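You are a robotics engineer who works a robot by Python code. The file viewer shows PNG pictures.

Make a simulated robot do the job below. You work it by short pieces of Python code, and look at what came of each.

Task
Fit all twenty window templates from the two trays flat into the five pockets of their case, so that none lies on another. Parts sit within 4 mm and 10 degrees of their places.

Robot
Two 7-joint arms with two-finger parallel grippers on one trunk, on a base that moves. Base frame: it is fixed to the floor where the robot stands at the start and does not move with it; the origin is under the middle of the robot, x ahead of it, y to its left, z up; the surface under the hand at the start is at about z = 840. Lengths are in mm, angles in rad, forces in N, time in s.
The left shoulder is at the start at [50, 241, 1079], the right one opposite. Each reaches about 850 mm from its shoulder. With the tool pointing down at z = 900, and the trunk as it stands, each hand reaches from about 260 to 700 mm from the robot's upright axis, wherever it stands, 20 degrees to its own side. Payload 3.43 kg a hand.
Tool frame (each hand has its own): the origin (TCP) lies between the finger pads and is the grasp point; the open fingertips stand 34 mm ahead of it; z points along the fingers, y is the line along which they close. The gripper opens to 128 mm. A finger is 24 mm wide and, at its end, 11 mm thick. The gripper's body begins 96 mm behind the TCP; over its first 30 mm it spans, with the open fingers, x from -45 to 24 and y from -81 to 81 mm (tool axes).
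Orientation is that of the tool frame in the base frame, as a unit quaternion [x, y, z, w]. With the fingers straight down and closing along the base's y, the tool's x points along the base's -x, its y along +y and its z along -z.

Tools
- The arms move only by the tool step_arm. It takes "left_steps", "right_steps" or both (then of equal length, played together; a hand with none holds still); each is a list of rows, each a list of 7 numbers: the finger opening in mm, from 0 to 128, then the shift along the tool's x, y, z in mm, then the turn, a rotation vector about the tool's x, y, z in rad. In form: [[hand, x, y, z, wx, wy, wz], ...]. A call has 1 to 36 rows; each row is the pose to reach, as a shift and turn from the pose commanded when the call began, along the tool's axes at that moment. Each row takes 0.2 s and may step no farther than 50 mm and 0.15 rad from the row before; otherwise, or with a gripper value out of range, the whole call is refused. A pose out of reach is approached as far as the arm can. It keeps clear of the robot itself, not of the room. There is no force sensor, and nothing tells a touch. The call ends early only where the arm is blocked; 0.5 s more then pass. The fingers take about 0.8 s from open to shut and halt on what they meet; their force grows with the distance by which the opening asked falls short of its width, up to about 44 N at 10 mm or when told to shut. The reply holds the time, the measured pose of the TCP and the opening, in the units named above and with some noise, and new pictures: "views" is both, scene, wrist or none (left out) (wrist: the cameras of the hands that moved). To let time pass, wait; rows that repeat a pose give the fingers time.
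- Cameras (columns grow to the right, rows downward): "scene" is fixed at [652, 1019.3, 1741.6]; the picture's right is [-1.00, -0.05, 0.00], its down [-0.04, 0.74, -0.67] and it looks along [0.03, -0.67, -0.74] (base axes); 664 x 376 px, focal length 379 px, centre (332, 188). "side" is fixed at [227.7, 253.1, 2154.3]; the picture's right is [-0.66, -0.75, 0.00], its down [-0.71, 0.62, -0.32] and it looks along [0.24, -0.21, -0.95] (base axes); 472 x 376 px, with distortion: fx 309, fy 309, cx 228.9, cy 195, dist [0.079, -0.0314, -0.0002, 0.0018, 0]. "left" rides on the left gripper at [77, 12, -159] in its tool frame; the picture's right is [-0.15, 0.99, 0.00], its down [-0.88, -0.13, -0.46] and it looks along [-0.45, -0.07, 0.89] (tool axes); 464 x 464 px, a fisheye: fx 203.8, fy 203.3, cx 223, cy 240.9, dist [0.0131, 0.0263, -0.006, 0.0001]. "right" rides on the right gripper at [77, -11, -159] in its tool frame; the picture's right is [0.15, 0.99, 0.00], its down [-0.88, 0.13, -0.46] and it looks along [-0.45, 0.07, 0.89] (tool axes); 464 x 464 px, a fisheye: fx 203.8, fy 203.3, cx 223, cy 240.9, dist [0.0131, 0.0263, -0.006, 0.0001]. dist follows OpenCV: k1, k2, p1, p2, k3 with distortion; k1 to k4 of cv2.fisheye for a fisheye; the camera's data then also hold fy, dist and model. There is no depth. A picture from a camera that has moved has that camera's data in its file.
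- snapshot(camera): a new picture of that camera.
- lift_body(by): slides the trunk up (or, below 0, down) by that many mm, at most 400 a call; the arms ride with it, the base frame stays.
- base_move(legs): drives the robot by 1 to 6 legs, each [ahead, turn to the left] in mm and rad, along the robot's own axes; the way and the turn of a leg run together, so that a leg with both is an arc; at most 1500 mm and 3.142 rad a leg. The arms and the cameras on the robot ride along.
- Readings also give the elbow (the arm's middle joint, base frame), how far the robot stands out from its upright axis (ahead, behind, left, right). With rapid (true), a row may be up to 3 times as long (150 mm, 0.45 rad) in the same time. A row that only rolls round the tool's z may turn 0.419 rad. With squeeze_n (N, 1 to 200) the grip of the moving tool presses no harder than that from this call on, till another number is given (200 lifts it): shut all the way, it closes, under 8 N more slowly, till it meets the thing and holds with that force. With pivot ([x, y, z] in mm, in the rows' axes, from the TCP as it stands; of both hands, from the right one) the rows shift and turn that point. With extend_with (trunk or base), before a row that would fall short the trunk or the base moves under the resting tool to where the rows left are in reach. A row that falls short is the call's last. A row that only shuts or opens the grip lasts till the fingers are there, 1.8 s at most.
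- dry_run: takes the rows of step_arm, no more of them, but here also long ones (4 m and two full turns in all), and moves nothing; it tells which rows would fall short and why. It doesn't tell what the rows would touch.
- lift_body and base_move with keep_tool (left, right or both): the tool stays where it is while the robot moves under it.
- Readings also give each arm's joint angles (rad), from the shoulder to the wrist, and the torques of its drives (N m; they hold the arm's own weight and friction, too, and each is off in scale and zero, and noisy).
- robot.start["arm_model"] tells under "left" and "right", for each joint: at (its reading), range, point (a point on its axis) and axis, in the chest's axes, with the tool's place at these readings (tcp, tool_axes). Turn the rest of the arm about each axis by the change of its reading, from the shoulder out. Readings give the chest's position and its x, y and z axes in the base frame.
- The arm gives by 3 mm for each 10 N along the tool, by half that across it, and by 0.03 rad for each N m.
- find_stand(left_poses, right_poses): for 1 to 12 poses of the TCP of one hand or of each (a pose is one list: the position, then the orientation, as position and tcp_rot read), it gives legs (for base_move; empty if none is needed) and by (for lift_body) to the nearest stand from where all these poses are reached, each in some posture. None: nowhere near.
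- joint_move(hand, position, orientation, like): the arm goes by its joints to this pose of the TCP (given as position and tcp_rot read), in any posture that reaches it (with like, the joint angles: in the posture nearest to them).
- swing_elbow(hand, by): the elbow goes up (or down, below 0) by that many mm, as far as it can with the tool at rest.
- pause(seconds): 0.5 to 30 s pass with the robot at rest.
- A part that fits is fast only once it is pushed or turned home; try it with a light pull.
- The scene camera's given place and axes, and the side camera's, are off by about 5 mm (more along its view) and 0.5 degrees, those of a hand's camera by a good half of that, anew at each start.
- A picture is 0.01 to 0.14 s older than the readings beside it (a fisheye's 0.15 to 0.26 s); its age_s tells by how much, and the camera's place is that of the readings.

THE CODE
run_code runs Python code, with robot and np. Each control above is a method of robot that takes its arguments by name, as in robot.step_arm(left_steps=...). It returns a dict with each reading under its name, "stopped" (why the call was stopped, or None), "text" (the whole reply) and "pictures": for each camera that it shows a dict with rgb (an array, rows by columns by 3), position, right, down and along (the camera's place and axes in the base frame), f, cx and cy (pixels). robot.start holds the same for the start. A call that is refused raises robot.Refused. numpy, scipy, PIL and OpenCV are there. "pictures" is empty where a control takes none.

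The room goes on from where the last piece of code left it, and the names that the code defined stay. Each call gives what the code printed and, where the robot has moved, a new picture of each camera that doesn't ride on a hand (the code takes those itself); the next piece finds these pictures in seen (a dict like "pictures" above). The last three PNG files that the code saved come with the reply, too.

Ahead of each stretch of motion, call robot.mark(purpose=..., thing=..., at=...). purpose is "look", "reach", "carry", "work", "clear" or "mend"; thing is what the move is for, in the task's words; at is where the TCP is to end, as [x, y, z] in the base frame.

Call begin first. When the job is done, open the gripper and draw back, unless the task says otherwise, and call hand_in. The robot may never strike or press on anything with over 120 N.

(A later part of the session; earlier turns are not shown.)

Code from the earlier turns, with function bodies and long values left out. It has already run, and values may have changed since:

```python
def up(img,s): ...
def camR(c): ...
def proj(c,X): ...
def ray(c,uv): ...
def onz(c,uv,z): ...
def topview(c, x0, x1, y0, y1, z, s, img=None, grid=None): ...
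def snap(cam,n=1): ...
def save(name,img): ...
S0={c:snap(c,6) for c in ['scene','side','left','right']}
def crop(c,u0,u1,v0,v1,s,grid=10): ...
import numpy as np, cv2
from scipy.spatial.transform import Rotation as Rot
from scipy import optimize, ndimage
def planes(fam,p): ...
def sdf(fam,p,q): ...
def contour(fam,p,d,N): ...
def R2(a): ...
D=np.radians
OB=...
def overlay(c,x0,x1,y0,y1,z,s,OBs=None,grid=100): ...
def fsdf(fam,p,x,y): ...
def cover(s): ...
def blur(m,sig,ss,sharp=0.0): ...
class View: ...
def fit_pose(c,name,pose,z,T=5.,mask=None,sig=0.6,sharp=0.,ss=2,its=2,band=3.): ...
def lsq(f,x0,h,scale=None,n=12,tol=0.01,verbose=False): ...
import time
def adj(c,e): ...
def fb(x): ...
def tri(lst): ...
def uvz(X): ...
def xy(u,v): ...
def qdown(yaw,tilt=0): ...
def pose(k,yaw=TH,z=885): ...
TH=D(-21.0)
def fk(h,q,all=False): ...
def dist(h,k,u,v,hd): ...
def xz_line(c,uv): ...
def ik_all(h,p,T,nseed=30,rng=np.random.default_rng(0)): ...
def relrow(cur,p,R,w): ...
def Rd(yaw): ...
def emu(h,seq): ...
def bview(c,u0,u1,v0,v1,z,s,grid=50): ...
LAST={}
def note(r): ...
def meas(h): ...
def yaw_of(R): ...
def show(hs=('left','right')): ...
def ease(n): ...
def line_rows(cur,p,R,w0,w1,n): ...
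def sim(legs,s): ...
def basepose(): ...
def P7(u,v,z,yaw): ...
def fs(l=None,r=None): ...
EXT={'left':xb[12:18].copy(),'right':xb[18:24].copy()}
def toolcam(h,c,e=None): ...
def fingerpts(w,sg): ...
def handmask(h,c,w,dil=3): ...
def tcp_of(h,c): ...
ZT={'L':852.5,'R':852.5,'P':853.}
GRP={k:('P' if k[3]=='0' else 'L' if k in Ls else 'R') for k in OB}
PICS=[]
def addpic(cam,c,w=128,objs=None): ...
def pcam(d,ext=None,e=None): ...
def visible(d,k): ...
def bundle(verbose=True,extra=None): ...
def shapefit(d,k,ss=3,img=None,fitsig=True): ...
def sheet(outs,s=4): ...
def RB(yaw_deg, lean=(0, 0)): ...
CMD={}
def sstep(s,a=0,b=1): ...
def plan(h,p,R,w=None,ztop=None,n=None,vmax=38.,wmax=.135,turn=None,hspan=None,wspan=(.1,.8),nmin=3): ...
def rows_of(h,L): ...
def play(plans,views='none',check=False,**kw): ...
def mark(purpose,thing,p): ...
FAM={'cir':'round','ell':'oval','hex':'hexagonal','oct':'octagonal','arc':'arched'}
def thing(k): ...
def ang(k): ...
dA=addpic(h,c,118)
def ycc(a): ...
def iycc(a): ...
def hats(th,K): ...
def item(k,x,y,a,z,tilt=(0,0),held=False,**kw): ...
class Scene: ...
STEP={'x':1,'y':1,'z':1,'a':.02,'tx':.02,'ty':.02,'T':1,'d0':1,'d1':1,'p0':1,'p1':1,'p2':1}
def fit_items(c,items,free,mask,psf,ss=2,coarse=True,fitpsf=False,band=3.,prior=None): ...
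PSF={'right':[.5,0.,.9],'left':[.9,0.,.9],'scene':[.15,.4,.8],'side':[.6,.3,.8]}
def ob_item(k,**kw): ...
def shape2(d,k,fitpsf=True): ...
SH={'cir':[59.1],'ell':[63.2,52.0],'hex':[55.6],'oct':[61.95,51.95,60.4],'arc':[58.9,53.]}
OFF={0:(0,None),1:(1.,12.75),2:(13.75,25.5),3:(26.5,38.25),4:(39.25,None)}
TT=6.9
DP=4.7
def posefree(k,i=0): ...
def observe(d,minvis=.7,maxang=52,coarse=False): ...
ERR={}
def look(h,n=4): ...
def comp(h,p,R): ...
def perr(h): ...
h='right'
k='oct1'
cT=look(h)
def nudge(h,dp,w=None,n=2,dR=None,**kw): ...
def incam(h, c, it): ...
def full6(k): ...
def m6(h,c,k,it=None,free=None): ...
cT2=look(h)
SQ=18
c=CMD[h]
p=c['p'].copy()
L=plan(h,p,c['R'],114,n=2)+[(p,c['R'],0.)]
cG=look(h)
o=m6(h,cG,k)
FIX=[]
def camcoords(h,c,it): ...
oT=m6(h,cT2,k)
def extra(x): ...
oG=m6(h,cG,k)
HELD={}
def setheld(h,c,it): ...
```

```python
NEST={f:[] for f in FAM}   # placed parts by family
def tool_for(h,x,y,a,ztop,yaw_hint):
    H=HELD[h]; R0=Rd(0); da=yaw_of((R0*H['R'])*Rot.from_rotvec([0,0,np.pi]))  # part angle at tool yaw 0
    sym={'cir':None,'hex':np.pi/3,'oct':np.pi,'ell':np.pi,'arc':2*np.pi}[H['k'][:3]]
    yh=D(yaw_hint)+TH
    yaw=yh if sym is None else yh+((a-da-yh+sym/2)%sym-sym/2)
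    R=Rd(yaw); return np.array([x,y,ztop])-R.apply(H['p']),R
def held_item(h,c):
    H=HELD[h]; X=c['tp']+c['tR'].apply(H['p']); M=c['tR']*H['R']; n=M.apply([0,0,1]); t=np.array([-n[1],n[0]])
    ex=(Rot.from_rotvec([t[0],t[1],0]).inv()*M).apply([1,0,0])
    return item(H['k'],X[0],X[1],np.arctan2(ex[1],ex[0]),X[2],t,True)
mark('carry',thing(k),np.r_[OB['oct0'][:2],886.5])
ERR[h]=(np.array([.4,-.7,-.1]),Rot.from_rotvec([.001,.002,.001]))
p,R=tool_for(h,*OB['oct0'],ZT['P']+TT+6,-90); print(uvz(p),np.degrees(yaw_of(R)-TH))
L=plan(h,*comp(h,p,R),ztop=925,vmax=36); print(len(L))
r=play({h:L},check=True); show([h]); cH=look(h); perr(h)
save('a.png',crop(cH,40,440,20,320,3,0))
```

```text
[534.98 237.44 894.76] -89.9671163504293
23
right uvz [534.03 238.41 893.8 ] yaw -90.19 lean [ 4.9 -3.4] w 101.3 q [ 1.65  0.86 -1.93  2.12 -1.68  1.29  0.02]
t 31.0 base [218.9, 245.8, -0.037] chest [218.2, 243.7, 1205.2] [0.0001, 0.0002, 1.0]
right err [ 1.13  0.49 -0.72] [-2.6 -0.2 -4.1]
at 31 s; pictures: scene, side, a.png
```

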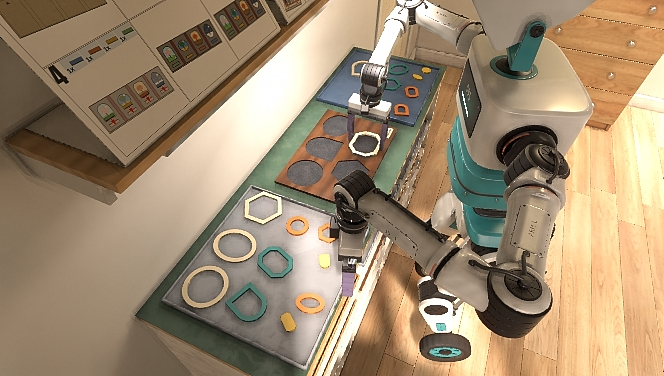

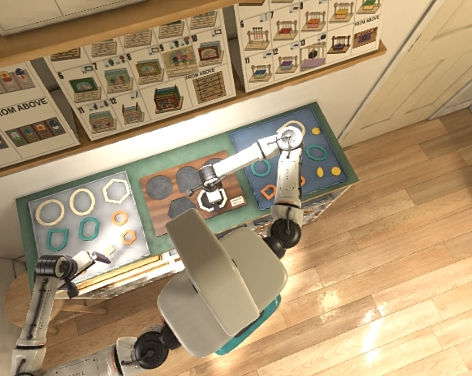

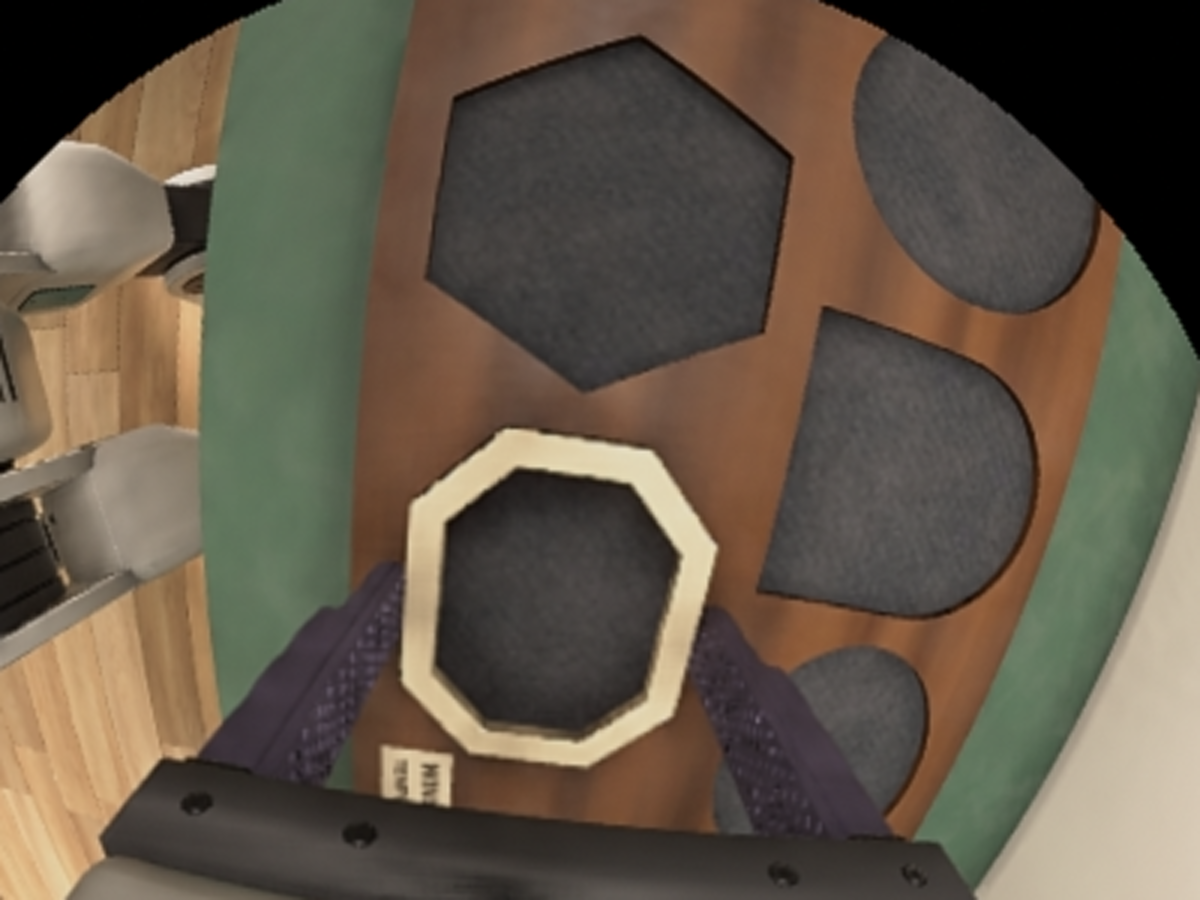

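```python
src4='''
def itemmask(c,it,dil=3):
    m=np.zeros(c['rgb'].shape[:2],np.uint8); q,_,_=contour(it['k'][:3],it['p'],it['d0'],120); w=q@R2(it['a']).T+[it['x'],it['y']]
    uv=np.vstack([proj(c,np.c_[w,np.full(120,zz)]) for zz in(it['z'],it['z']-it['T'])])
    cv2.fillConvexPoly(m,cv2.convexHull(np.round(uv).astype(np.int32)),1)
    return cv2.dilate(m,np.ones((2*dil+1,2*dil+1),np.uint8))==0
def ztop(k):
    return ZT['P']-DP+TT if (k[3]!='0' and k in NEST[k[:3]]) else ZT[GRP[k]]
def ob_item(k,**kw): return item(k,OB[k][0],OB[k][1],OB[k][2],ztop(k),**kw)
def group(f): return [ob_item(f+'0')]+[ob_item(k) for k in NEST[f]]
def rigid(items,e,ctr):
    R=Rot.from_rotvec(np.array(e[3:6])*0.01); o=[]
    for it in items:
        X=R.apply(np.array([it['x'],it['y'],it['z']])-ctr)+ctr+e[:3]
        o.append(dict(it,x=X[0],y=X[1],z=X[2],a=it['a']+e[5]*.01,tx=it['tx']+e[3]*.01,ty=it['ty']+e[4]*.01))
    return o
def visfrac(c,it,mask):
    q,_,_=contour(it['k'][:3],it['p'],it['d0'],60); w=q@R2(it['a']).T+[it['x'],it['y']]
    uv=np.round(proj(c,np.c_[w,np.full(60,it['z'])])).astype(int); ok=(uv>=0).all(1)&(uv<464).all(1); ok[ok]=mask[uv[ok,1],uv[ok,0]]
    dv=np.array([it['x'],it['y'],it['z']])-c['position']
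    return ok.mean(),np.degrees(np.arccos(-dv[2]/np.linalg.norm(dv)))
def moved_cam(c,e,ctr):
    # camera such that the unmoved map looks as the moved map did
    R=Rot.from_rotvec(np.array(e[3:6])*0.01); c=dict(c)
    c['position']=R.inv().apply(c['position']-ctr-e[:3])+ctr; c['R']=c['R']@R.as_matrix(); return c
def locate(h,c,groups,mask,ctr,rounds=2,wts=None,sig=(2,2,1,.3,.3,.6)):
    """camera pose refined on mapped groups of items"""
    tot=np.zeros(6); psf=np.array(PSF[h])
    for rnd in range(rounds):
        first=rnd==0 and rounds>1
        G=[g for g in groups if visfrac(c,g[0],mask)[0]>.25 and visfrac(c,g[0],mask)[1]<56]
        SS=[Scene(c,g,mask,psf+[.5*first,0,0],2,3.+first) for g in G]
        keep=[i for i,S in enumerate(SS) if S.w.sum()>80]; G=[G[i] for i in keep]; SS=[SS[i] for i in keep]
        r0=[np.sqrt(np.mean(S.resid(g)**2)) for S,g in zip(SS,G)]; W=[(3/max(a,2.))*(1 if wts is None else wts.get(g[0]['k'],1)) for a,g in zip(r0,G)]
        f=lambda e: np.concatenate([S.resid(rigid(g,e,ctr))*w for S,g,w in zip(SS,G,W)]+[(tot+e)/np.array(sig)*12])
        e,r,A=lsq(f,np.zeros(6),0.05,6.,n=5 if first else 8,tol=.05 if first else .01); c=moved_cam(c,e,ctr); tot=tot+e
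    return c,tot,12*np.sqrt(np.diag(np.linalg.inv(A))),[g[0]['k'] for g in G]
def each(h,c,groups,mask,z=False):
    out={}
    for g in groups:
        f,a=visfrac(c,g[0],mask)
        if f<.45 or a>56: continue
        ix=list(range(len(g))); k=g[0]['k']
        o=fit_items(c,g,[(ix,'x'),(ix,'y')]+([(ix,'z')] if z else [])+([] if k[:3]=='cir' else [(ix,'a')]),mask,PSF[h],coarse=False)
        if o: out[k]=o; print('  ',k,'vis %.2f'%f,'d',np.r_[o['d'][:2]@R2(TH),o['d'][2:]].round(2),'rms %.1f'%o['rms'])
    return out
'''
exec(src4)
t0=time.time()
c3=pcam(PICS[7]); ctr=np.r_[OB['oct0'][:2],ZT['P']]
c3r,e,sd,used=locate('right',c3,[group(f) for f in FAM],PICS[7]['mask'],ctr); print('S3',e,sd,used)
each('right',c3r,[group(f) for f in FAM],PICS[7]['mask'])
cc=adj(cH,EXT[h]); hi=held_item(h,cH); mk=handmask(h,cH,cH['w']); mk2=mk&itemmask(cc,hi)
cr_,e,sd,used=locate(h,cc,[group(f) for f in FAM if f!='oct'],mk2,ctr); print('hover',e,sd,used)
oo=each(h,cr_,[group(f) for f in FAM if f!='oct'],mk2)
o=fit_items(cr_,[hi],full6(k),mk,PSF[h]); it=o['items'][0]
print('held off',(np.array([it['x'],it['y']])-OB['oct0'][:2])@R2(TH),'ang',np.degrees((it['a']-OB['oct0'][2]+np.pi/2)%np.pi-np.pi/2),'z',it['z']-TT-ZT['P'],'tilt',it['tx']*1000,it['ty']*1000,o['rms'])
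o2=m6(h,cH,k,hi)
print(time.time()-t0); save('a.png',sheet([o['img'],oo['hex0']['img'],oo['arc0']['img']],3))
```

```text
S3 [ 0.11  0.04 -0.12  0.04  0.11  0.05] [0.05 0.06 0.12 0.06 0.06 0.03] ['cir0', 'ell0', 'hex0', 'oct0', 'arc0']
   cir0 vis 1.00 d [0.03 0.03] rms 2.3
   ell0 vis 0.85 d [ 0.01 -0.11  0.07] rms 2.2
   hex0 vis 1.00 d [-0.01  0.02  0.03] rms 2.3
   oct0 vis 1.00 d [-0.04 -0.03  0.04] rms 2.5
   arc0 vis 1.00 d [0.08 0.06 0.11] rms 2.7
hover [ 0.83 -0.45 -0.62 -0.4  -0.18  0.35] [0.04 0.05 0.1  0.06 0.05 0.03] ['cir0', 'ell0', 'hex0', 'arc0']
   cir0 vis 0.58 d [0.16 0.41] rms 2.3
   hex0 vis 1.00 d [-0.02 -0.03 -0.13] rms 2.1
   arc0 vis 1.00 d [ 0.12  0.01 -0.05] rms 2.7
held off [-0.2   1.29] ang -0.36413543676326443 z 5.768131613414312 tilt 4.800296904747411 6.622135459554668 4.809331820775442
oct1 in tool [-0.12  0.34 30.05] 0.07720162036021494 normal [ 1.5 -8.2] rms 4.81
22.263399839401245
at 31 s; pictures: a.png
```

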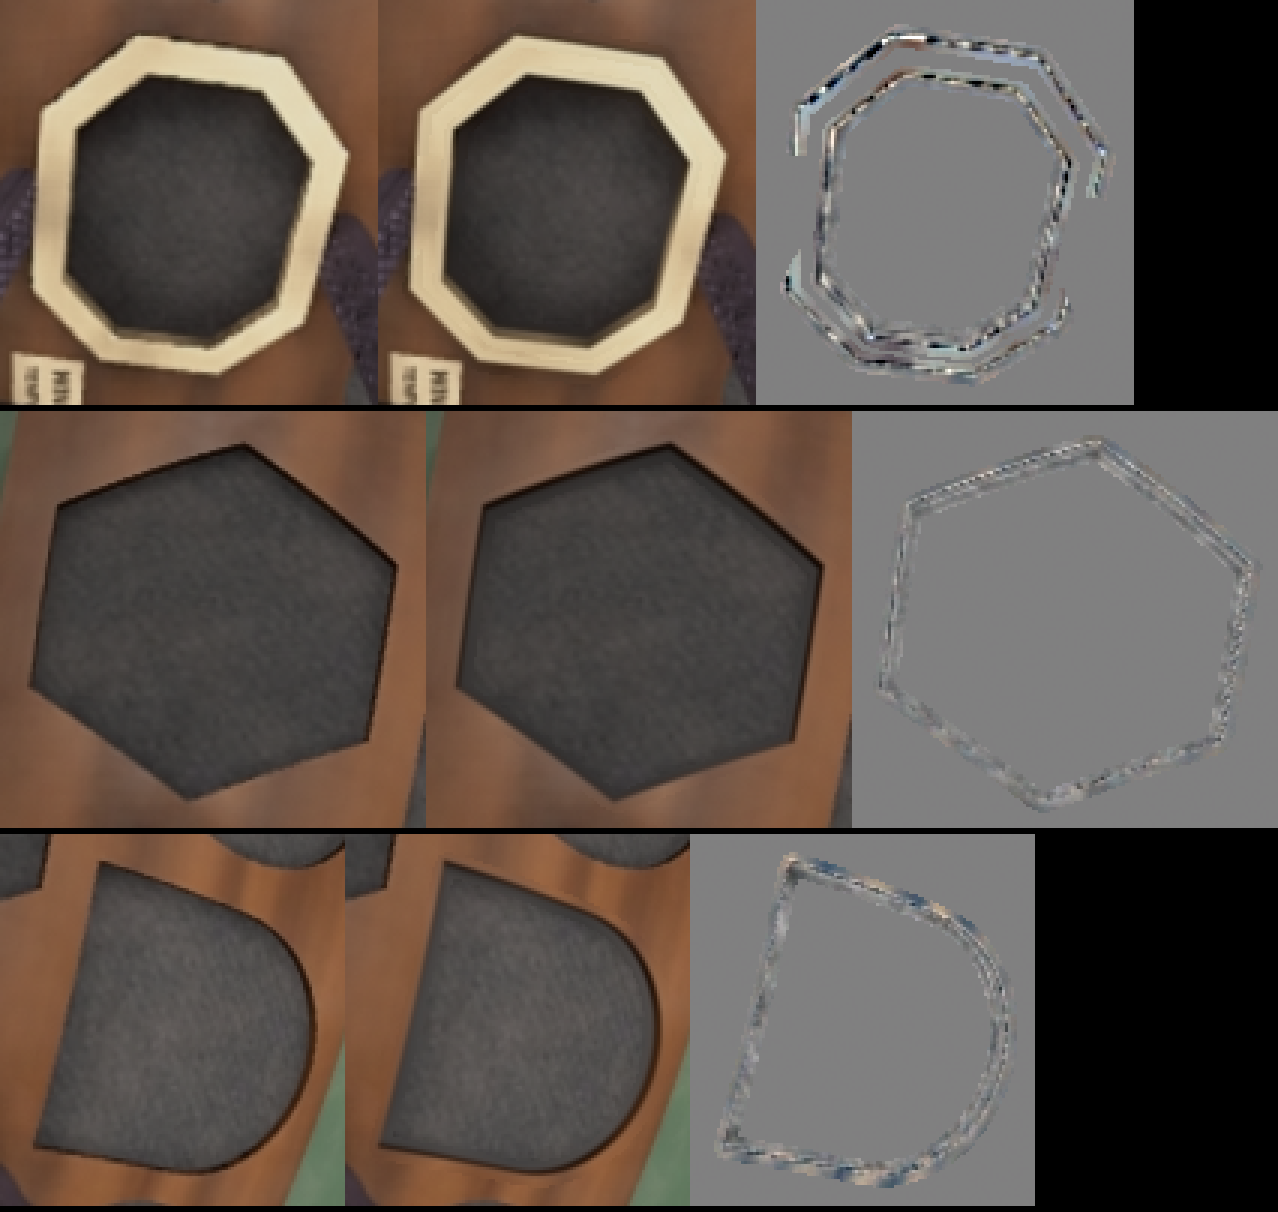

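```python
SYM={'cir':None,'hex':np.pi/3,'oct':np.pi,'ell':np.pi,'arc':2*np.pi}
def wrap(a,f): s=SYM[f]; return 0. if s is None else (a+s/2)%s-s/2
def aim(f):
    """where the next part of a family is to lie, and the height of the rim it must pass"""
    P=OB[f+'0']
    if not NEST[f]: return P.copy(),ZT['P']
    q=OB[NEST[f][-1]]; d=P[:2]-q[:2]; n=np.linalg.norm(d)
    return np.r_[q[:2]+d*min(.25,.2/max(n,1e-6)),q[2]+0.3*wrap(P[2]-q[2],f)],ZT['P']-DP+TT
def hover(h,n=4,quiet=False,c=None):
    c=c or look(h,n); k=HELD[h]['k']; f=k[:3]; cc=adj(c,EXT[h]); hi=held_item(h,c); mk=handmask(h,c,c['w'])
    o=fit_items(cc,[hi],full6(k),mk,PSF[h],prior={len(full6(k))-1:1.,len(full6(k))-2:1.}); hi=o['items'][0]; setheld(h,c,hi)
    mk2=mk&itemmask(cc,hi,2); tg,zr=aim(f); ctr=np.r_[tg[:2],ZT['P']]
    cr,e,sd,used=locate(h,cc,[group(g) for g in FAM if g!=f or NEST[f]],mk2,ctr,wts={f+'0':2.})
    # the held part in the refined frame
    Rr=Rot.from_rotvec(e[3:]*.01).inv(); X=Rr.apply(np.array([hi['x'],hi['y'],hi['z']])-ctr-e[:3])+ctr
    it=dict(hi,x=X[0],y=X[1],z=X[2],a=hi['a']-e[5]*.01,tx=hi['tx']-e[3]*.01,ty=hi['ty']-e[4]*.01)
    m=dict(c=c,cr=cr,it=it,off=X[:2]-tg[:2],da=wrap(it['a']-tg[2],f),gap=X[2]-TT-zr,tilt=np.array([it['tx'],it['ty']]),img=o['img'],mask=mk2,e=e,
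           tp=Rr.apply(c['tp']-ctr-e[:3])+ctr,tR=Rr*c['tR'])
    print(k,'off uv',(m['off']@R2(TH)).round(2),'da %.2f gap %.2f'%(np.degrees(m['da']),m['gap']),'tilt',(m['tilt']*1000).round(1),'| in tool',HELD[h]['p'].round(2),'rms %.1f'%o['rms'],'| cam e',e.round(2),used)
    HOV.append((h,k,CMD[h].copy(),m)); return m
HOV=[]
def corrected(h,m,gap,tiltgain=0.6):
    c=CMD[h]; dR=Rot.from_rotvec([-tiltgain*m['tilt'][0],-tiltgain*m['tilt'][1],-m['da']])
    arm=c['R'].apply(HELD[h]['p'])
    return c['p']+np.r_[-m['off'],gap-m['gap']]+arm-dR.apply(arm),dR*c['R']
m=hover(h,c=cH)
p,R=corrected(h,m,1.5)
r=play({h:plan(h,p,R,n=3,hspan=(0,.7))}); m=hover(h); show([h])
```

```text
oct1 off uv [-0.21  1.29] da -0.36 gap 5.77 tilt [4.8 6.6] | in tool [-0.12  0.34 30.05] rms 4.8 | cam e [ 0.83 -0.45 -0.62 -0.4  -0.18  0.35] ['cir0', 'ell0', 'hex0', 'arc0']
oct1 off uv [0.53 0.05] da 0.28 gap 0.80 tilt [-5.8 -2.7] | in tool [-0.1   0.34 30.04] rms 5.6 | cam e [ 0.5  -0.74  1.64  0.66  0.78  0.19] ['cir0', 'ell0', 'hex0', 'arc0']
right uvz [534.   236.26 891.3 ] yaw -89.68 lean [ 3.3 -2.3] w 101.3 q [ 1.65  0.87 -1.93  2.11 -1.69  1.29  0.01]
t 31.7 base [218.9, 245.8, -0.037] chest [218.2, 243.6, 1205.2] [0.0001, 0.0, 1.0]
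at 32 s; pictures: scene, side
```

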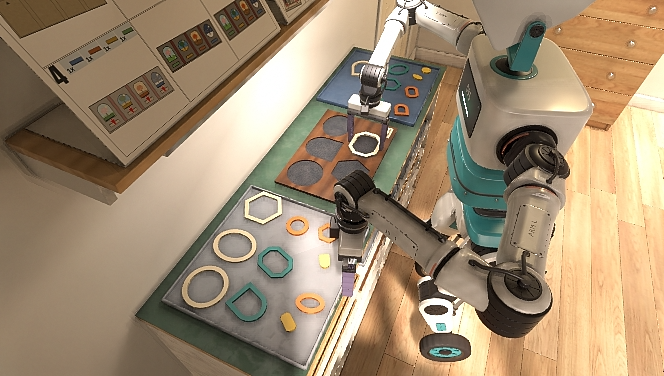

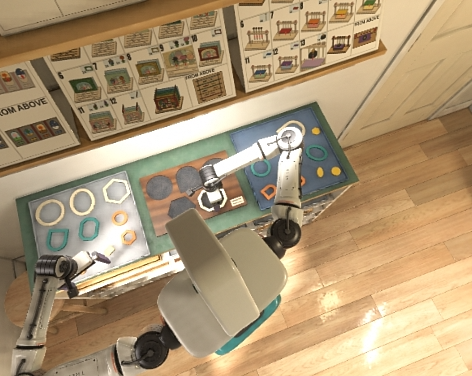

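```python
c_old=m['c']; m=hover(h)
print(np.abs(c_old['rgb']-m['c']['rgb']).mean(), c_old['tp'],m['c']['tp'],m['c']['age_s'])
def shift(a,b,u0,u1,v0,v1):
    A=a[v0:v1,u0:u1].mean(2).astype(np.float32); B=b[v0:v1,u0:u1].mean(2).astype(np.float32)
    M=np.eye(2,3,dtype=np.float32); cv2.findTransformECC(A,B,M,cv2.MOTION_TRANSLATION); return M[:,2]
for nm,box,z in [('floor',(75,108,90,150),0),('floor2',(50,100,240,290),0),('hex',(175,310,25,155),852),('arch',(290,392,115,230),852),('label',(165,194,266,285),852)]:
    uv=[(box[0]+box[1])/2,(box[2]+box[3])/2]; X=onz(HOV[0][3]['cr'],uv,z)[0]
    print(nm,shift(cH['rgb'],m['c']['rgb'],*box),'by fit',proj(m['cr'],X)-uv,'by readings',proj(adj(m['c'],EXT[h]),X)-proj(adj(cH,EXT[h]),X))
oo=each(h,m['cr'],[group(f) for f in FAM if f!='oct'],m['mask'])
save('a.png',crop(m['c'],40,440,20,320,3,0))
```

```text
oct1 off uv [0.53 0.05] da 0.28 gap 0.80 tilt [-5.6 -2.8] | in tool [-0.1   0.34 30.03] rms 5.6 | cam e [ 0.5  -0.74  1.64  0.67  0.79  0.19] ['cir0', 'ell0', 'hex0', 'arc0']
0.4115435 [585.2   29.31 891.4 ] [585.2   29.31 891.4 ] 0.176
floor [-0.7  -2.49] by fit [-3.14 -2.64] by readings [-0.3  -1.48]
floor2 [-0.32  0.36] by fit [-3.71 -1.32] by readings [-1.56 -1.03]
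hex [ 1.85 -1.93] by fit [ 1.5 -2.7] by readings [ 1.19 -2.25]
arch [1.59 0.44] by fit [1.75 0.56] by readings [ 1.36 -0.12]
label [-0.87 -0.06] by fit [-2.03  1.14] by readings [-1.45 -0.13]
   cir0 vis 0.55 d [-0.09 -0.15] rms 2.3
   hex0 vis 1.00 d [-0.02  0.03 -0.34] rms 3.9
   arc0 vis 1.00 d [ 0.09 -0.08  0.16] rms 3.1
at 32 s; pictures: a.png
```

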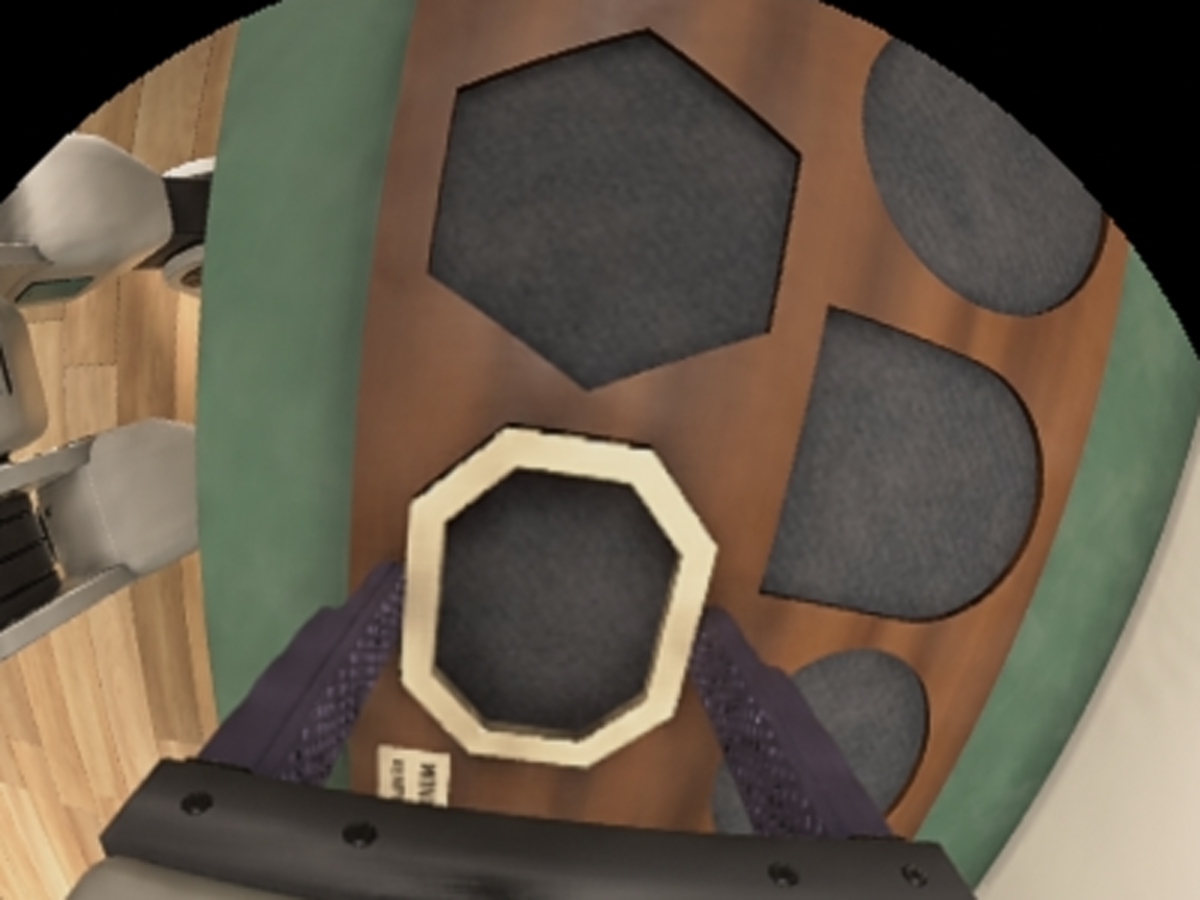

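```python
src5='''
def _resid(s,items,psf=None,full=False):
    sy,sh,sc=s.psf if psf is None else psf; pre=getattr(s,'pre',0)
    L=s.classes(items); AY=[];AC=[];reg=[]
    for m,K,nm in L:
        n=abs(K)
        if nm=='halo' and pre: continue
        if n not in s.H: s.H[n]=np.c_[np.ones(len(s.th)),hats(s.th,n)].astype(np.float32)
        b=blur(m,np.hypot(sy,pre),s.ss,0 if pre else sh); AY.append(b[s.w][:,None]*s.H[n]); AC.append(cv2.GaussianBlur(b,(0,0),max(sc,.05))[s.w][:,None]*s.H[n])
        reg+=[0.5 if nm=='halo' else 1e-3]+[2. if nm=='halo' else (30. if pre else 2.) if nm in('wall','gap') else 0.2]*n
    if pre:
        if not hasattr(s,'imgp'): s.imgp=cv2.GaussianBlur(s.img,(0,0),pre)
        Y=s.imgp[s.w].astype(float)
    else: Y=s.img[s.w].astype(float)
    out=np.zeros_like(Y); reg=np.array(reg); pen=[]
    for A,ch in((np.hstack(AY).astype(float),[0]),(np.hstack(AC).astype(float),[1,2])):
        co=np.linalg.solve(A.T@A+np.diag(reg),A.T@Y[:,ch]); out[:,ch]=A@co; pen.append((np.sqrt(reg)[:,None]*co*(reg[:,None]>.01)).ravel())
    if full:
        o=s.img.copy(); o[s.w]=out; o=iycc(o); return np.hstack([s.rgb,o,128+4*(s.rgb-o)])
    return np.concatenate([(Y-out).ravel()]+pen)
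Scene.resid=_resid
def mkscene(c,g,mask,psf,pre,ss=2):
    S=Scene(c,g,mask if not pre or mask is None else ndimage.binary_erosion(mask,iterations=int(np.ceil(pre))),psf,ss,3.+1.5*pre); S.pre=pre; return S
def locate(h,c,groups,mask,ctr,pres=(1.3,0,0),wts=None,sig=(2,2,1,.3,.3,.6)):
    tot=np.zeros(6); psf=np.array(PSF[h])
    for pre in pres:
        G=[g for g in groups if visfrac(c,g[0],mask)[0]>.25 and visfrac(c,g[0],mask)[1]<56]
        SS=[mkscene(c,g,mask,psf,pre) for g in G]
        keep=[i for i,S in enumerate(SS) if S.w.sum()>80]; G=[G[i] for i in keep]; SS=[SS[i] for i in keep]
        r0=[np.sqrt(np.mean(S.resid(g)**2)) for S,g in zip(SS,G)]; W=[(3/max(a,2.5))*(1 if wts is None else wts.get(g[0]['k'],1)) for a,g in zip(r0,G)]
        f=lambda e: np.concatenate([S.resid(rigid(g,e,ctr))*w for S,g,w in zip(SS,G,W)]+[(tot+e)/np.array(sig)*12])
        e,r,A=lsq(f,np.zeros(6),0.05,8.,n=8,tol=.04 if pre else .015); c=moved_cam(c,e,ctr); tot=tot+e
        if DEBUG: print('   pre',pre,tot,np.round(r0,1))
    return c,tot,12*np.sqrt(np.diag(np.linalg.inv(A))),{g[0]['k']:round(float(a),1) for g,a in zip(G,r0)}
def fit_items(c,items,free,mask,psf,ss=2,coarse=True,fitpsf=False,band=3.,prior=None):
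    def app(items,e):
        o=[dict(i,p=list(i['p'])) for i in items]
        for (ix,key),v in zip(free,e):
            for i in np.atleast_1d(ix):
                if key[0]=='p': o[i]['p'][int(key[1])]+=v
                else: o[i][key]=o[i][key]+v*STEP[key]
        return o
    n=len(free); tot=np.zeros(n); psf=np.array(psf,float)
    pw=np.array([ 30./(prior or {}).get(i,30.) for i in range(n)])
    for pre in ([1.3,0] if coarse else [0]):
        S=mkscene(c,items,mask,psf,pre,ss)
        if S.w.sum()<40: return None
        fp=fitpsf and not pre; hold=np.array([1e3 if pre and (key in('T','d0','d1') or key[0]=='p') else 0 for _,key in free])
        f=lambda e: np.r_[S.resid(app(items,e[:n]),psf+(e[n:]*[.1,.2,.2] if fp else 0)),(tot+e[:n])*(pw+hold),e[n:]]
        e,r,A=lsq(f,np.zeros(n+3*fp),0.05,8.,n=8 if pre else 12,tol=.04 if pre else .01)
        items=app(items,e[:n]); tot=tot+e[:n]
        if fp: psf=psf+e[n:]*[.1,.2,.2]
    rms=np.sqrt(np.mean(r**2))
    return dict(items=items,rms=rms,psf=psf,sd=3*rms*np.sqrt(np.diag(np.linalg.inv(A+1e-6*np.eye(len(A))))),img=S.resid(items,psf,True),d=tot)
'''
exec(src5); DEBUG=True
c_now=m['c']; t0=time.time()
m1=hover(h,c=cH); m=hover(h,c=c_now); print(time.time()-t0)
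for nm,box,z in [('floor',(75,108,90,150),0),('floor2',(50,100,240,290),0),('hex',(175,310,25,155),852),('arch',(290,392,115,230),852),('label',(165,194,266,285),852)]:
    uv=[(box[0]+box[1])/2,(box[2]+box[3])/2]; X=onz(m1['cr'],uv,z)[0]
    print(nm,shift(cH['rgb'],m['c']['rgb'],*box),'by fit',proj(m['cr'],X)-uv)
oo=each(h,m['cr'],[group(f) for f in FAM if f!='oct'],m['mask'])
```

```text
pre 1.3 [ 0.89 -0.41 -1.47 -0.34 -0.36  0.36] [1.8 2.4 2.4 2.4]
   pre 0 [ 0.82 -0.39 -0.61 -0.45 -0.18  0.33] [2.6 2.6 2.8 3.4]
   pre 0 [ 0.82 -0.39 -0.6  -0.46 -0.19  0.33] [2.5 2.6 2.2 2.8]
oct1 off uv [-0.16  1.2 ] da -0.36 gap 5.71 tilt [5.2 6.5] | in tool [-0.15  0.35 30.09] rms 5.1 | cam e [ 0.82 -0.39 -0.6  -0.46 -0.19  0.33] {'cir0': 2.5, 'ell0': 2.6, 'hex0': 2.2, 'arc0': 2.8}
   pre 1.3 [ 1.2  -1.26 -1.63  0.27 -0.3   0.31] [2.1 2.2 3.6 2.5]
   pre 0 [ 1.07 -1.22 -1.06  0.2  -0.32  0.29] [2.6 2.6 2.7 3.5]
   pre 0 [ 1.07 -1.22 -1.06  0.19 -0.33  0.29] [2.5 2.7 2.3 2.9]
oct1 off uv [-0.07  0.26] da 0.20 gap 3.42 tilt [-1.4  8.1] | in tool [-0.14  0.35 30.1 ] rms 5.8 | cam e [ 1.07 -1.22 -1.06  0.19 -0.33  0.29] {'cir0': 2.5, 'ell0': 2.7, 'hex0': 2.3, 'arc0': 2.9}
19.891506671905518
floor [-0.7  -2.49] by fit [-0.43 -2.41]
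floor2 [-0.32  0.36] by fit [-1.44 -1.96]
hex [ 1.85 -1.93] by fit [ 1.74 -1.57]
arch [1.59 0.44] by fit [1.56 0.64]
label [-0.87 -0.06] by fit [-0.93 -0.1 ]
   cir0 vis 0.55 d [0.17 0.38] rms 2.4
   hex0 vis 1.00 d [-0.02 -0.03 -0.15] rms 2.2
   arc0 vis 1.00 d [ 0.11  0.02 -0.01] rms 2.9
at 32 s; pictures: none, as the robot has not moved
```

```python
DEBUG=False
p,R=corrected(h,m,-2.4,tiltgain=0.3); t_=LAST['t']
L=plan(h,p,R,n=4,hspan=(0,.5))
r=play({h:L}); print(LAST['t']-t_); m=hover(h); show([h]); perr(h)
save('a.png',crop(m['c'],130,340,130,310,6,0))
```

```text
0.9000000000000021
oct1 off uv [-0.31 -0.39] da 0.24 gap -2.11 tilt [-1.5 11.3] | in tool [-0.14  0.34 30.18] rms 6.3 | cam e [-0.61 -0.63 -0.11  0.34 -0.64  0.3 ] {'cir0': 2.7, 'ell0': 2.8, 'hex0': 2.3, 'arc0': 2.9}
right uvz [534.48 237.52 886.5 ] yaw -89.78 lean [3.9 2.2] w 101.3 q [ 1.64  0.87 -1.94  2.11 -1.7   1.28  0.01]
t 32.6 base [218.9, 245.8, -0.037] chest [217.8, 243.7, 1205.4] [-0.0004, 0.0001, 1.0]
right err [-0.58  0.12  2.13] [2.6 3.7 3.7]
at 33 s; pictures: scene, side, a.png
```

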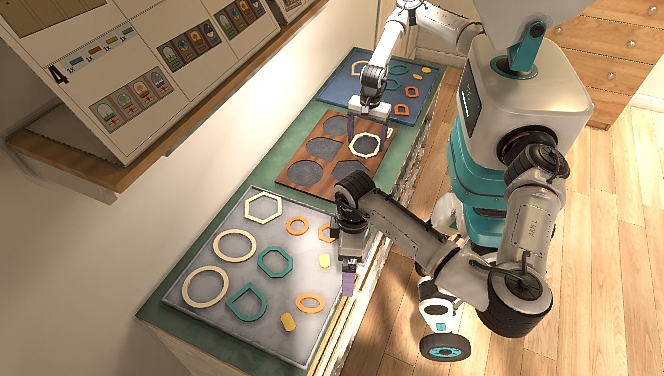

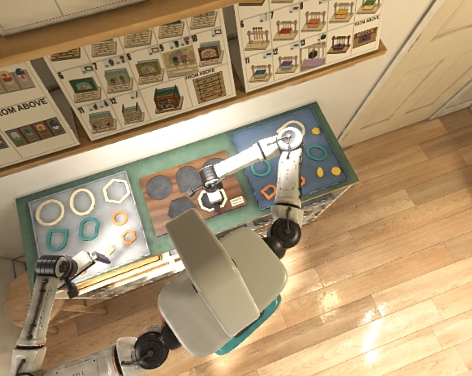

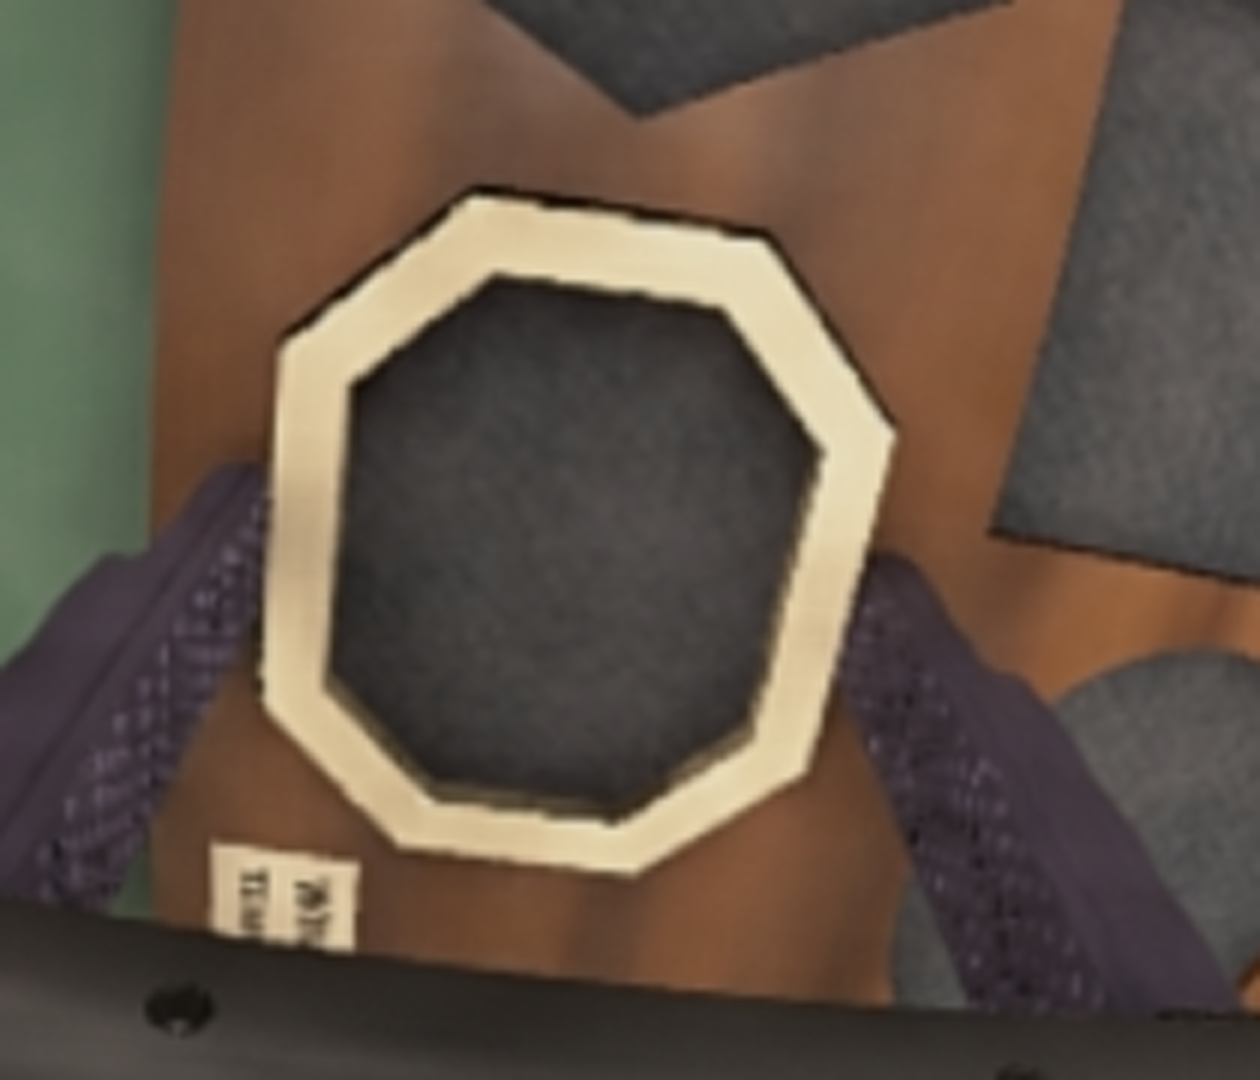

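```python
def release(h,dw=8):
    k=HELD[h]['k']; c=CMD[h]; w=min(128,LAST[h+'_width']+dw); mark('clear',thing(k),c['p'])
    play({h:[(c['p'],c['R'],w)]}); return k
def settled(h,k,it0,c=None):
    c=c or look(h); f=k[:3]; mk=handmask(h,c,c['w']); cc=adj(c,EXT[h])
    OB[k]=np.array([it0['x'],it0['y'],OB[f+'0'][2]+wrap(it0['a']-OB[f+'0'][2],f)])
    if k not in NEST[f]: NEST[f].append(k)
    ctr=np.r_[OB[f+'0'][:2],ZT['P']]; gs=[group(g) for g in FAM if g!=f]
    mk2=mk&itemmask(cc,ob_item(k),2)
    if len(NEST[f])>1: gs.append(group(f)[:-1])
    cr,e,sd,used=locate(h,cc,gs,mk2,ctr)
    g=group(f); i=len(g)-1; fr=posefree(k,i)+[(i,'z'),(i,'tx'),(i,'ty')]
    o=fit_items(cr,g,fr,mk,PSF[h],prior={len(fr)-1:2.,len(fr)-2:2.}); it=o['items'][i]
    print(k,'lies: off pocket uv',((np.array([it['x'],it['y']])-OB[f+'0'][:2])@R2(TH)).round(2),'da %.2f'%np.degrees(wrap(it['a']-OB[f+'0'][2],f)),'dz %.2f'%(it['z']-ztop(k)),'tilt',np.round([it['tx']*1000,it['ty']*1000],1),'rms %.1f'%o['rms'],used)
    o2=fit_items(cr,o['items'][:i]+[dict(it,z=ztop(k),tx=0.,ty=0.)],posefree(k,i),mk,PSF[h],coarse=False); it2=o2['items'][i]
    OB[k]=np.array([it2['x'],it2['y'],it2['a']]); CASEPICS.append(dict(h=h,c=c,cr=cr,mask=mk,nest={g:list(v) for g,v in NEST.items()}))
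    return dict(c=c,cr=cr,it=it,img=o['img'],rms=o['rms'])
CASEPICS=[]
k=release(h); show([h]); sres=settled(h,k,m['it']); HELD.pop(h)
save('a.png',crop(sres['c'],130,340,130,310,6,0)); save('b.png',sheet([sres['img']],3))
```

```text
right uvz [536.27 236.49 887.6 ] yaw -89.68 lean [-0.5  2.8] w 108.9 q [ 1.64  0.87 -1.93  2.11 -1.7   1.28 -0.  ]
t 33.4 base [218.9, 245.8, -0.037] chest [218.0, 243.8, 1205.2] [-0.0002, 0.0003, 1.0]
oct1 lies: off pocket uv [ 0.2  -0.32] da 0.28 dz 0.49 tilt [2.7 8.3] rms 4.9 {'cir0': 2.6, 'ell0': 2.7, 'hex0': 2.3, 'arc0': 2.8}
at 33 s; pictures: scene, side, a.png, b.png
```

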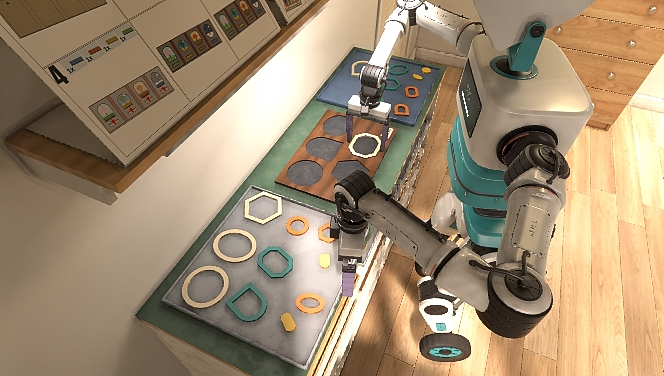

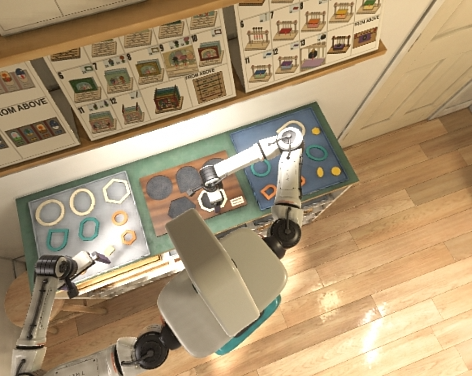

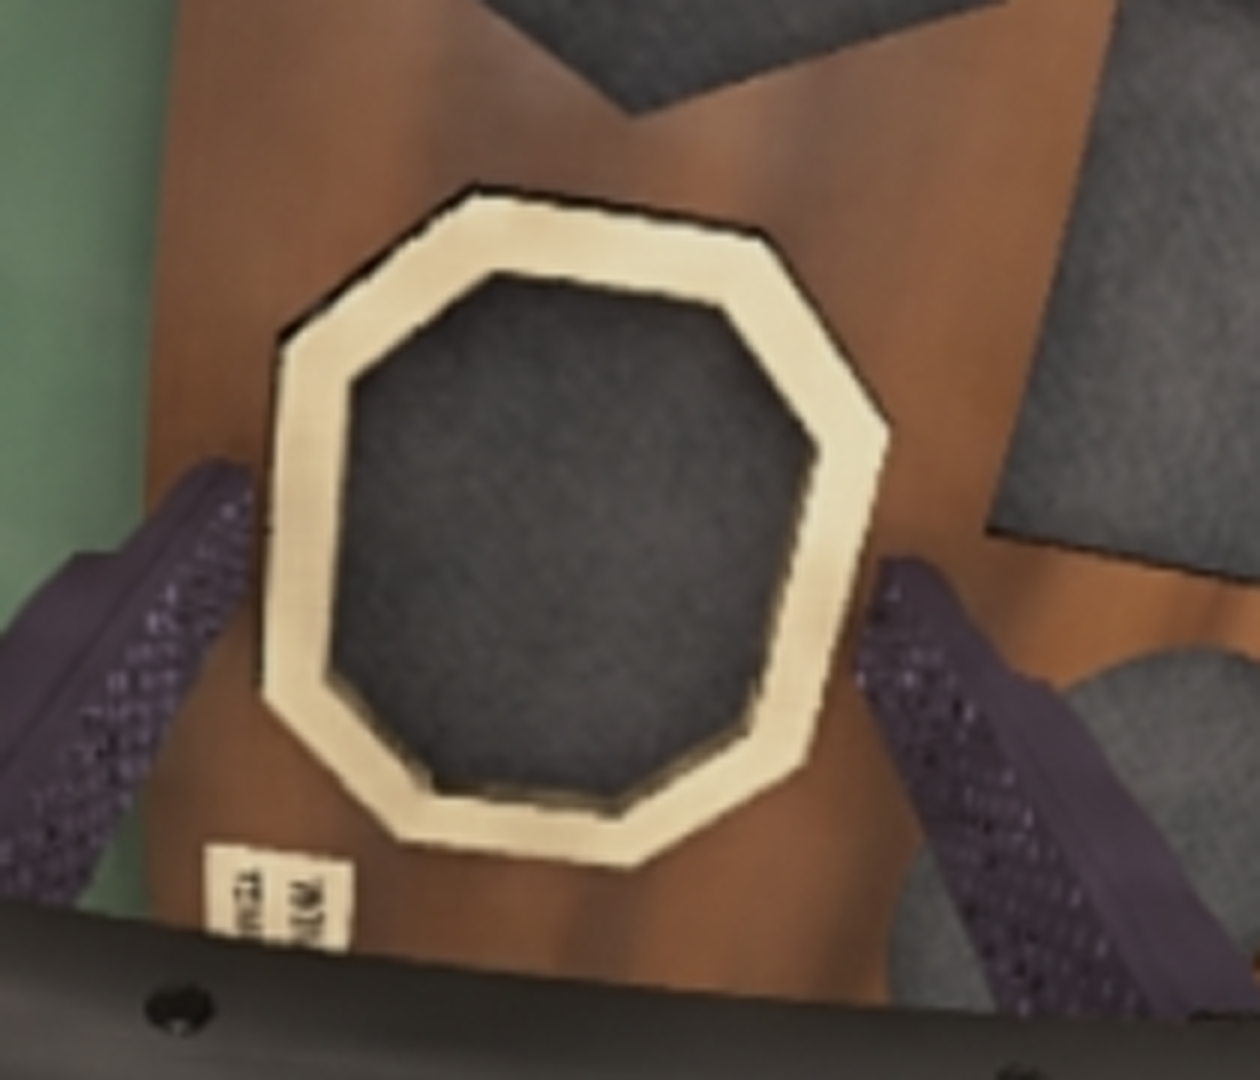

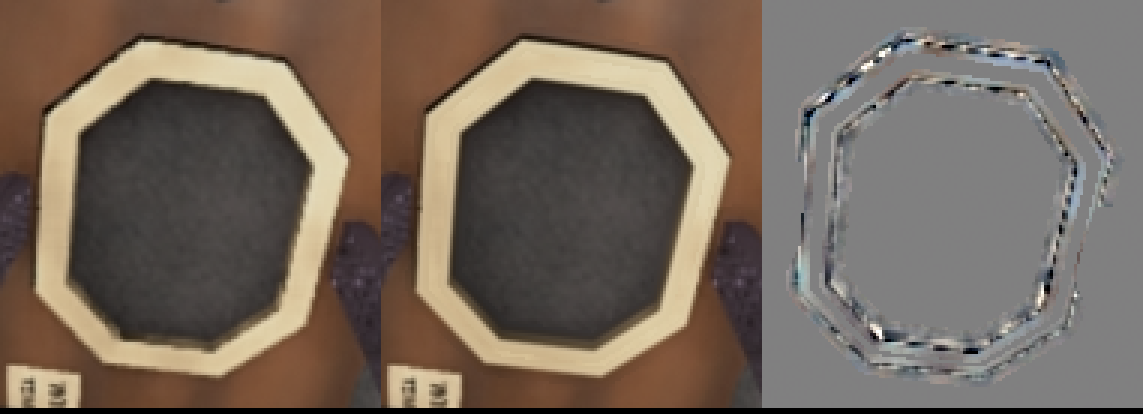

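```python
def tz(h,sr):
    c=sr['c']; cr=sr['cr']; tc=toolcam(h,c); Rm=cr['R'].T@tc['R']; return cr['position']-Rm@tc['position'],Rot.from_matrix(Rm)
print('tool by picture',uvz(tz(h,m)[0]),uvz(tz(h,sres)[0]),'cmd',uvz(CMD[h]['p']))
def width(k,yaw):
    a=D(yaw)+TH+np.pi/2-OB[k][2]; q,_,_=contour(k[:3],SH[k[:3]],OFF[int(k[3])][0],360); d=q@[np.cos(a),np.sin(a)]; return d.max()-d.min()
RIM={'R':(418,803,-356,48),'L':(403,791,564,972)}
def intray(g): return [k for k in OB if k[3]!='0' and GRP[k]==g and k not in NEST[k[:3]] and all(H['k']!=k for H in HELD.values())]
def clearance(k,yaw,w):
    pts=np.array([[x,sg*(w/2+y)] for sg in(-1,1) for x in np.linspace(-12,12,9) for y in np.linspace(0,11,5)])@R2(D(yaw)+TH).T+OB[k][:2]
    out={}
    for j in intray(GRP[k]):
        if j!=k: q=(pts-OB[j][:2])@R2(OB[j][2]); out[j]=(fsdf(j[:3],SH[j[:3]],q[:,0],q[:,1])+OFF[int(j[3])][0]).min()
    uv=pts@R2(TH); a=RIM[GRP[k]]; out['rim']=min(uv[:,0].min()-a[0],a[1]-uv[:,0].max(),uv[:,1].min()-a[2],a[3]-uv[:,1].max())
    j=min(out,key=out.get); return j,round(float(out[j]),1)
def nearyaw(k,hint):
    s=SYM[k[:3]]
    if s is None: return hint
    s=min(np.degrees(s),180); return hint+((ang(k)-hint+s/2)%s-s/2)
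ZG=lambda k: ZT[GRP[k]]-TT+34+2.9
PRE=15.
def reach_plan(h,k,hint,dw=12,ztop=928,**kw):
    yaw=nearyaw(k,hint); w=min(128,width(k,yaw)+dw); print(k,'yaw %.1f open %.1f'%(yaw,w),'clear',clearance(k,yaw,w))
    p=np.r_[OB[k][:2],ZG(k)+PRE]; return plan(h,p,RB(yaw),w,ztop=ztop,**kw)
def reach(h,k,hint,**kw):
    L=reach_plan(h,k,hint,**kw); mark('reach',thing(k),np.r_[OB[k][:2],ZG(k)]); play({h:L},check=True); return pregrasp(h,k)
def pregrasp(h,k,c=None):
    c=c or look(h); mk=handmask(h,c,c['w']); cc=adj(c,EXT[h]); ctr=np.r_[OB[k][:2],ZT[GRP[k]]]
    gs=[[ob_item(j)] for j in intray(GRP[k])]
    cr,e,sd,used=locate(h,cc,gs,mk,ctr,sig=(2,2,.5,.25,.25,.6))
    o=fit_items(cr,[ob_item(k)],posefree(k),mk,PSF[h]); it=o['items'][0]
    oz=fit_items(cr,[it],posefree(k)+[(0,'z')],mk,PSF[h],coarse=False)
    m=dict(c=c,cr=cr,it=it,img=o['img'],k=k); m['tp'],m['tR']=tz(h,m)
    m['off']=np.array([it['x'],it['y']])-m['tp'][:2]; s=SYM[k[:3]]
    m['da']=0. if s is None else (it['a']-yaw_of(m['tR'])+min(s,np.pi)/2)%min(s,np.pi)-min(s,np.pi)/2
    m['tip']=m['tp'][2]-34-(ZT[GRP[k]]-TT)
    print(k,'part off uv',(m['off']@R2(TH)).round(2),'da %.2f'%np.degrees(m['da']),'tips over floor %.2f'%m['tip'],'(own size: dz %.2f)'%oz['d'][-1],'lean',(m['tR'].apply([0,0,1])[:2]*1000).round(1),'rms %.1f'%o['rms'],'e',e.round(2),used)
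    print('   tool-cmd',(m['tp']-CMD[h]['p']).round(2))
    return m
m=reach('right','arc1',-68); show([h])
save('a.png',crop(m['c'],100,370,110,320,4,0))
```

```text
tool by picture [534.35 237.3  887.  ] [535.06 236.99 887.02] cmd [534.42 236.4  884.76]
arc1 yaw -68.6 open 116.0 clear ('rim', 13.2)
arc1 part off uv [-0.67  0.7 ] da -0.12 tips over floor 19.33 (own size: dz 0.27) lean [4.2 2.3] rms 3.9 e [ 0.35  0.92 -1.63 -0.27  0.29  0.4 ] {'arc1': 4.3, 'cir2': 5.8, 'hex2': 4.0, 'ell2': 3.0, 'oct3': 4.0, 'ell4': 5.1, 'cir4': 4.7, 'hex4': 3.3}
   tool-cmd [ 0.33 -0.66  1.43]
right uvz [ 720.78 -229.11  898.4 ] yaw -68.51 lean [ 1.8 -0.8] w 115.7 q [ 1.52  1.26 -1.86  0.73 -1.33  1.34 -2.17]
t 39.8 base [218.9, 245.8, -0.037] chest [218.1, 243.4, 1208.8] [0.0, 0.0, 1.0]
at 40 s; pictures: scene, side, a.png
```

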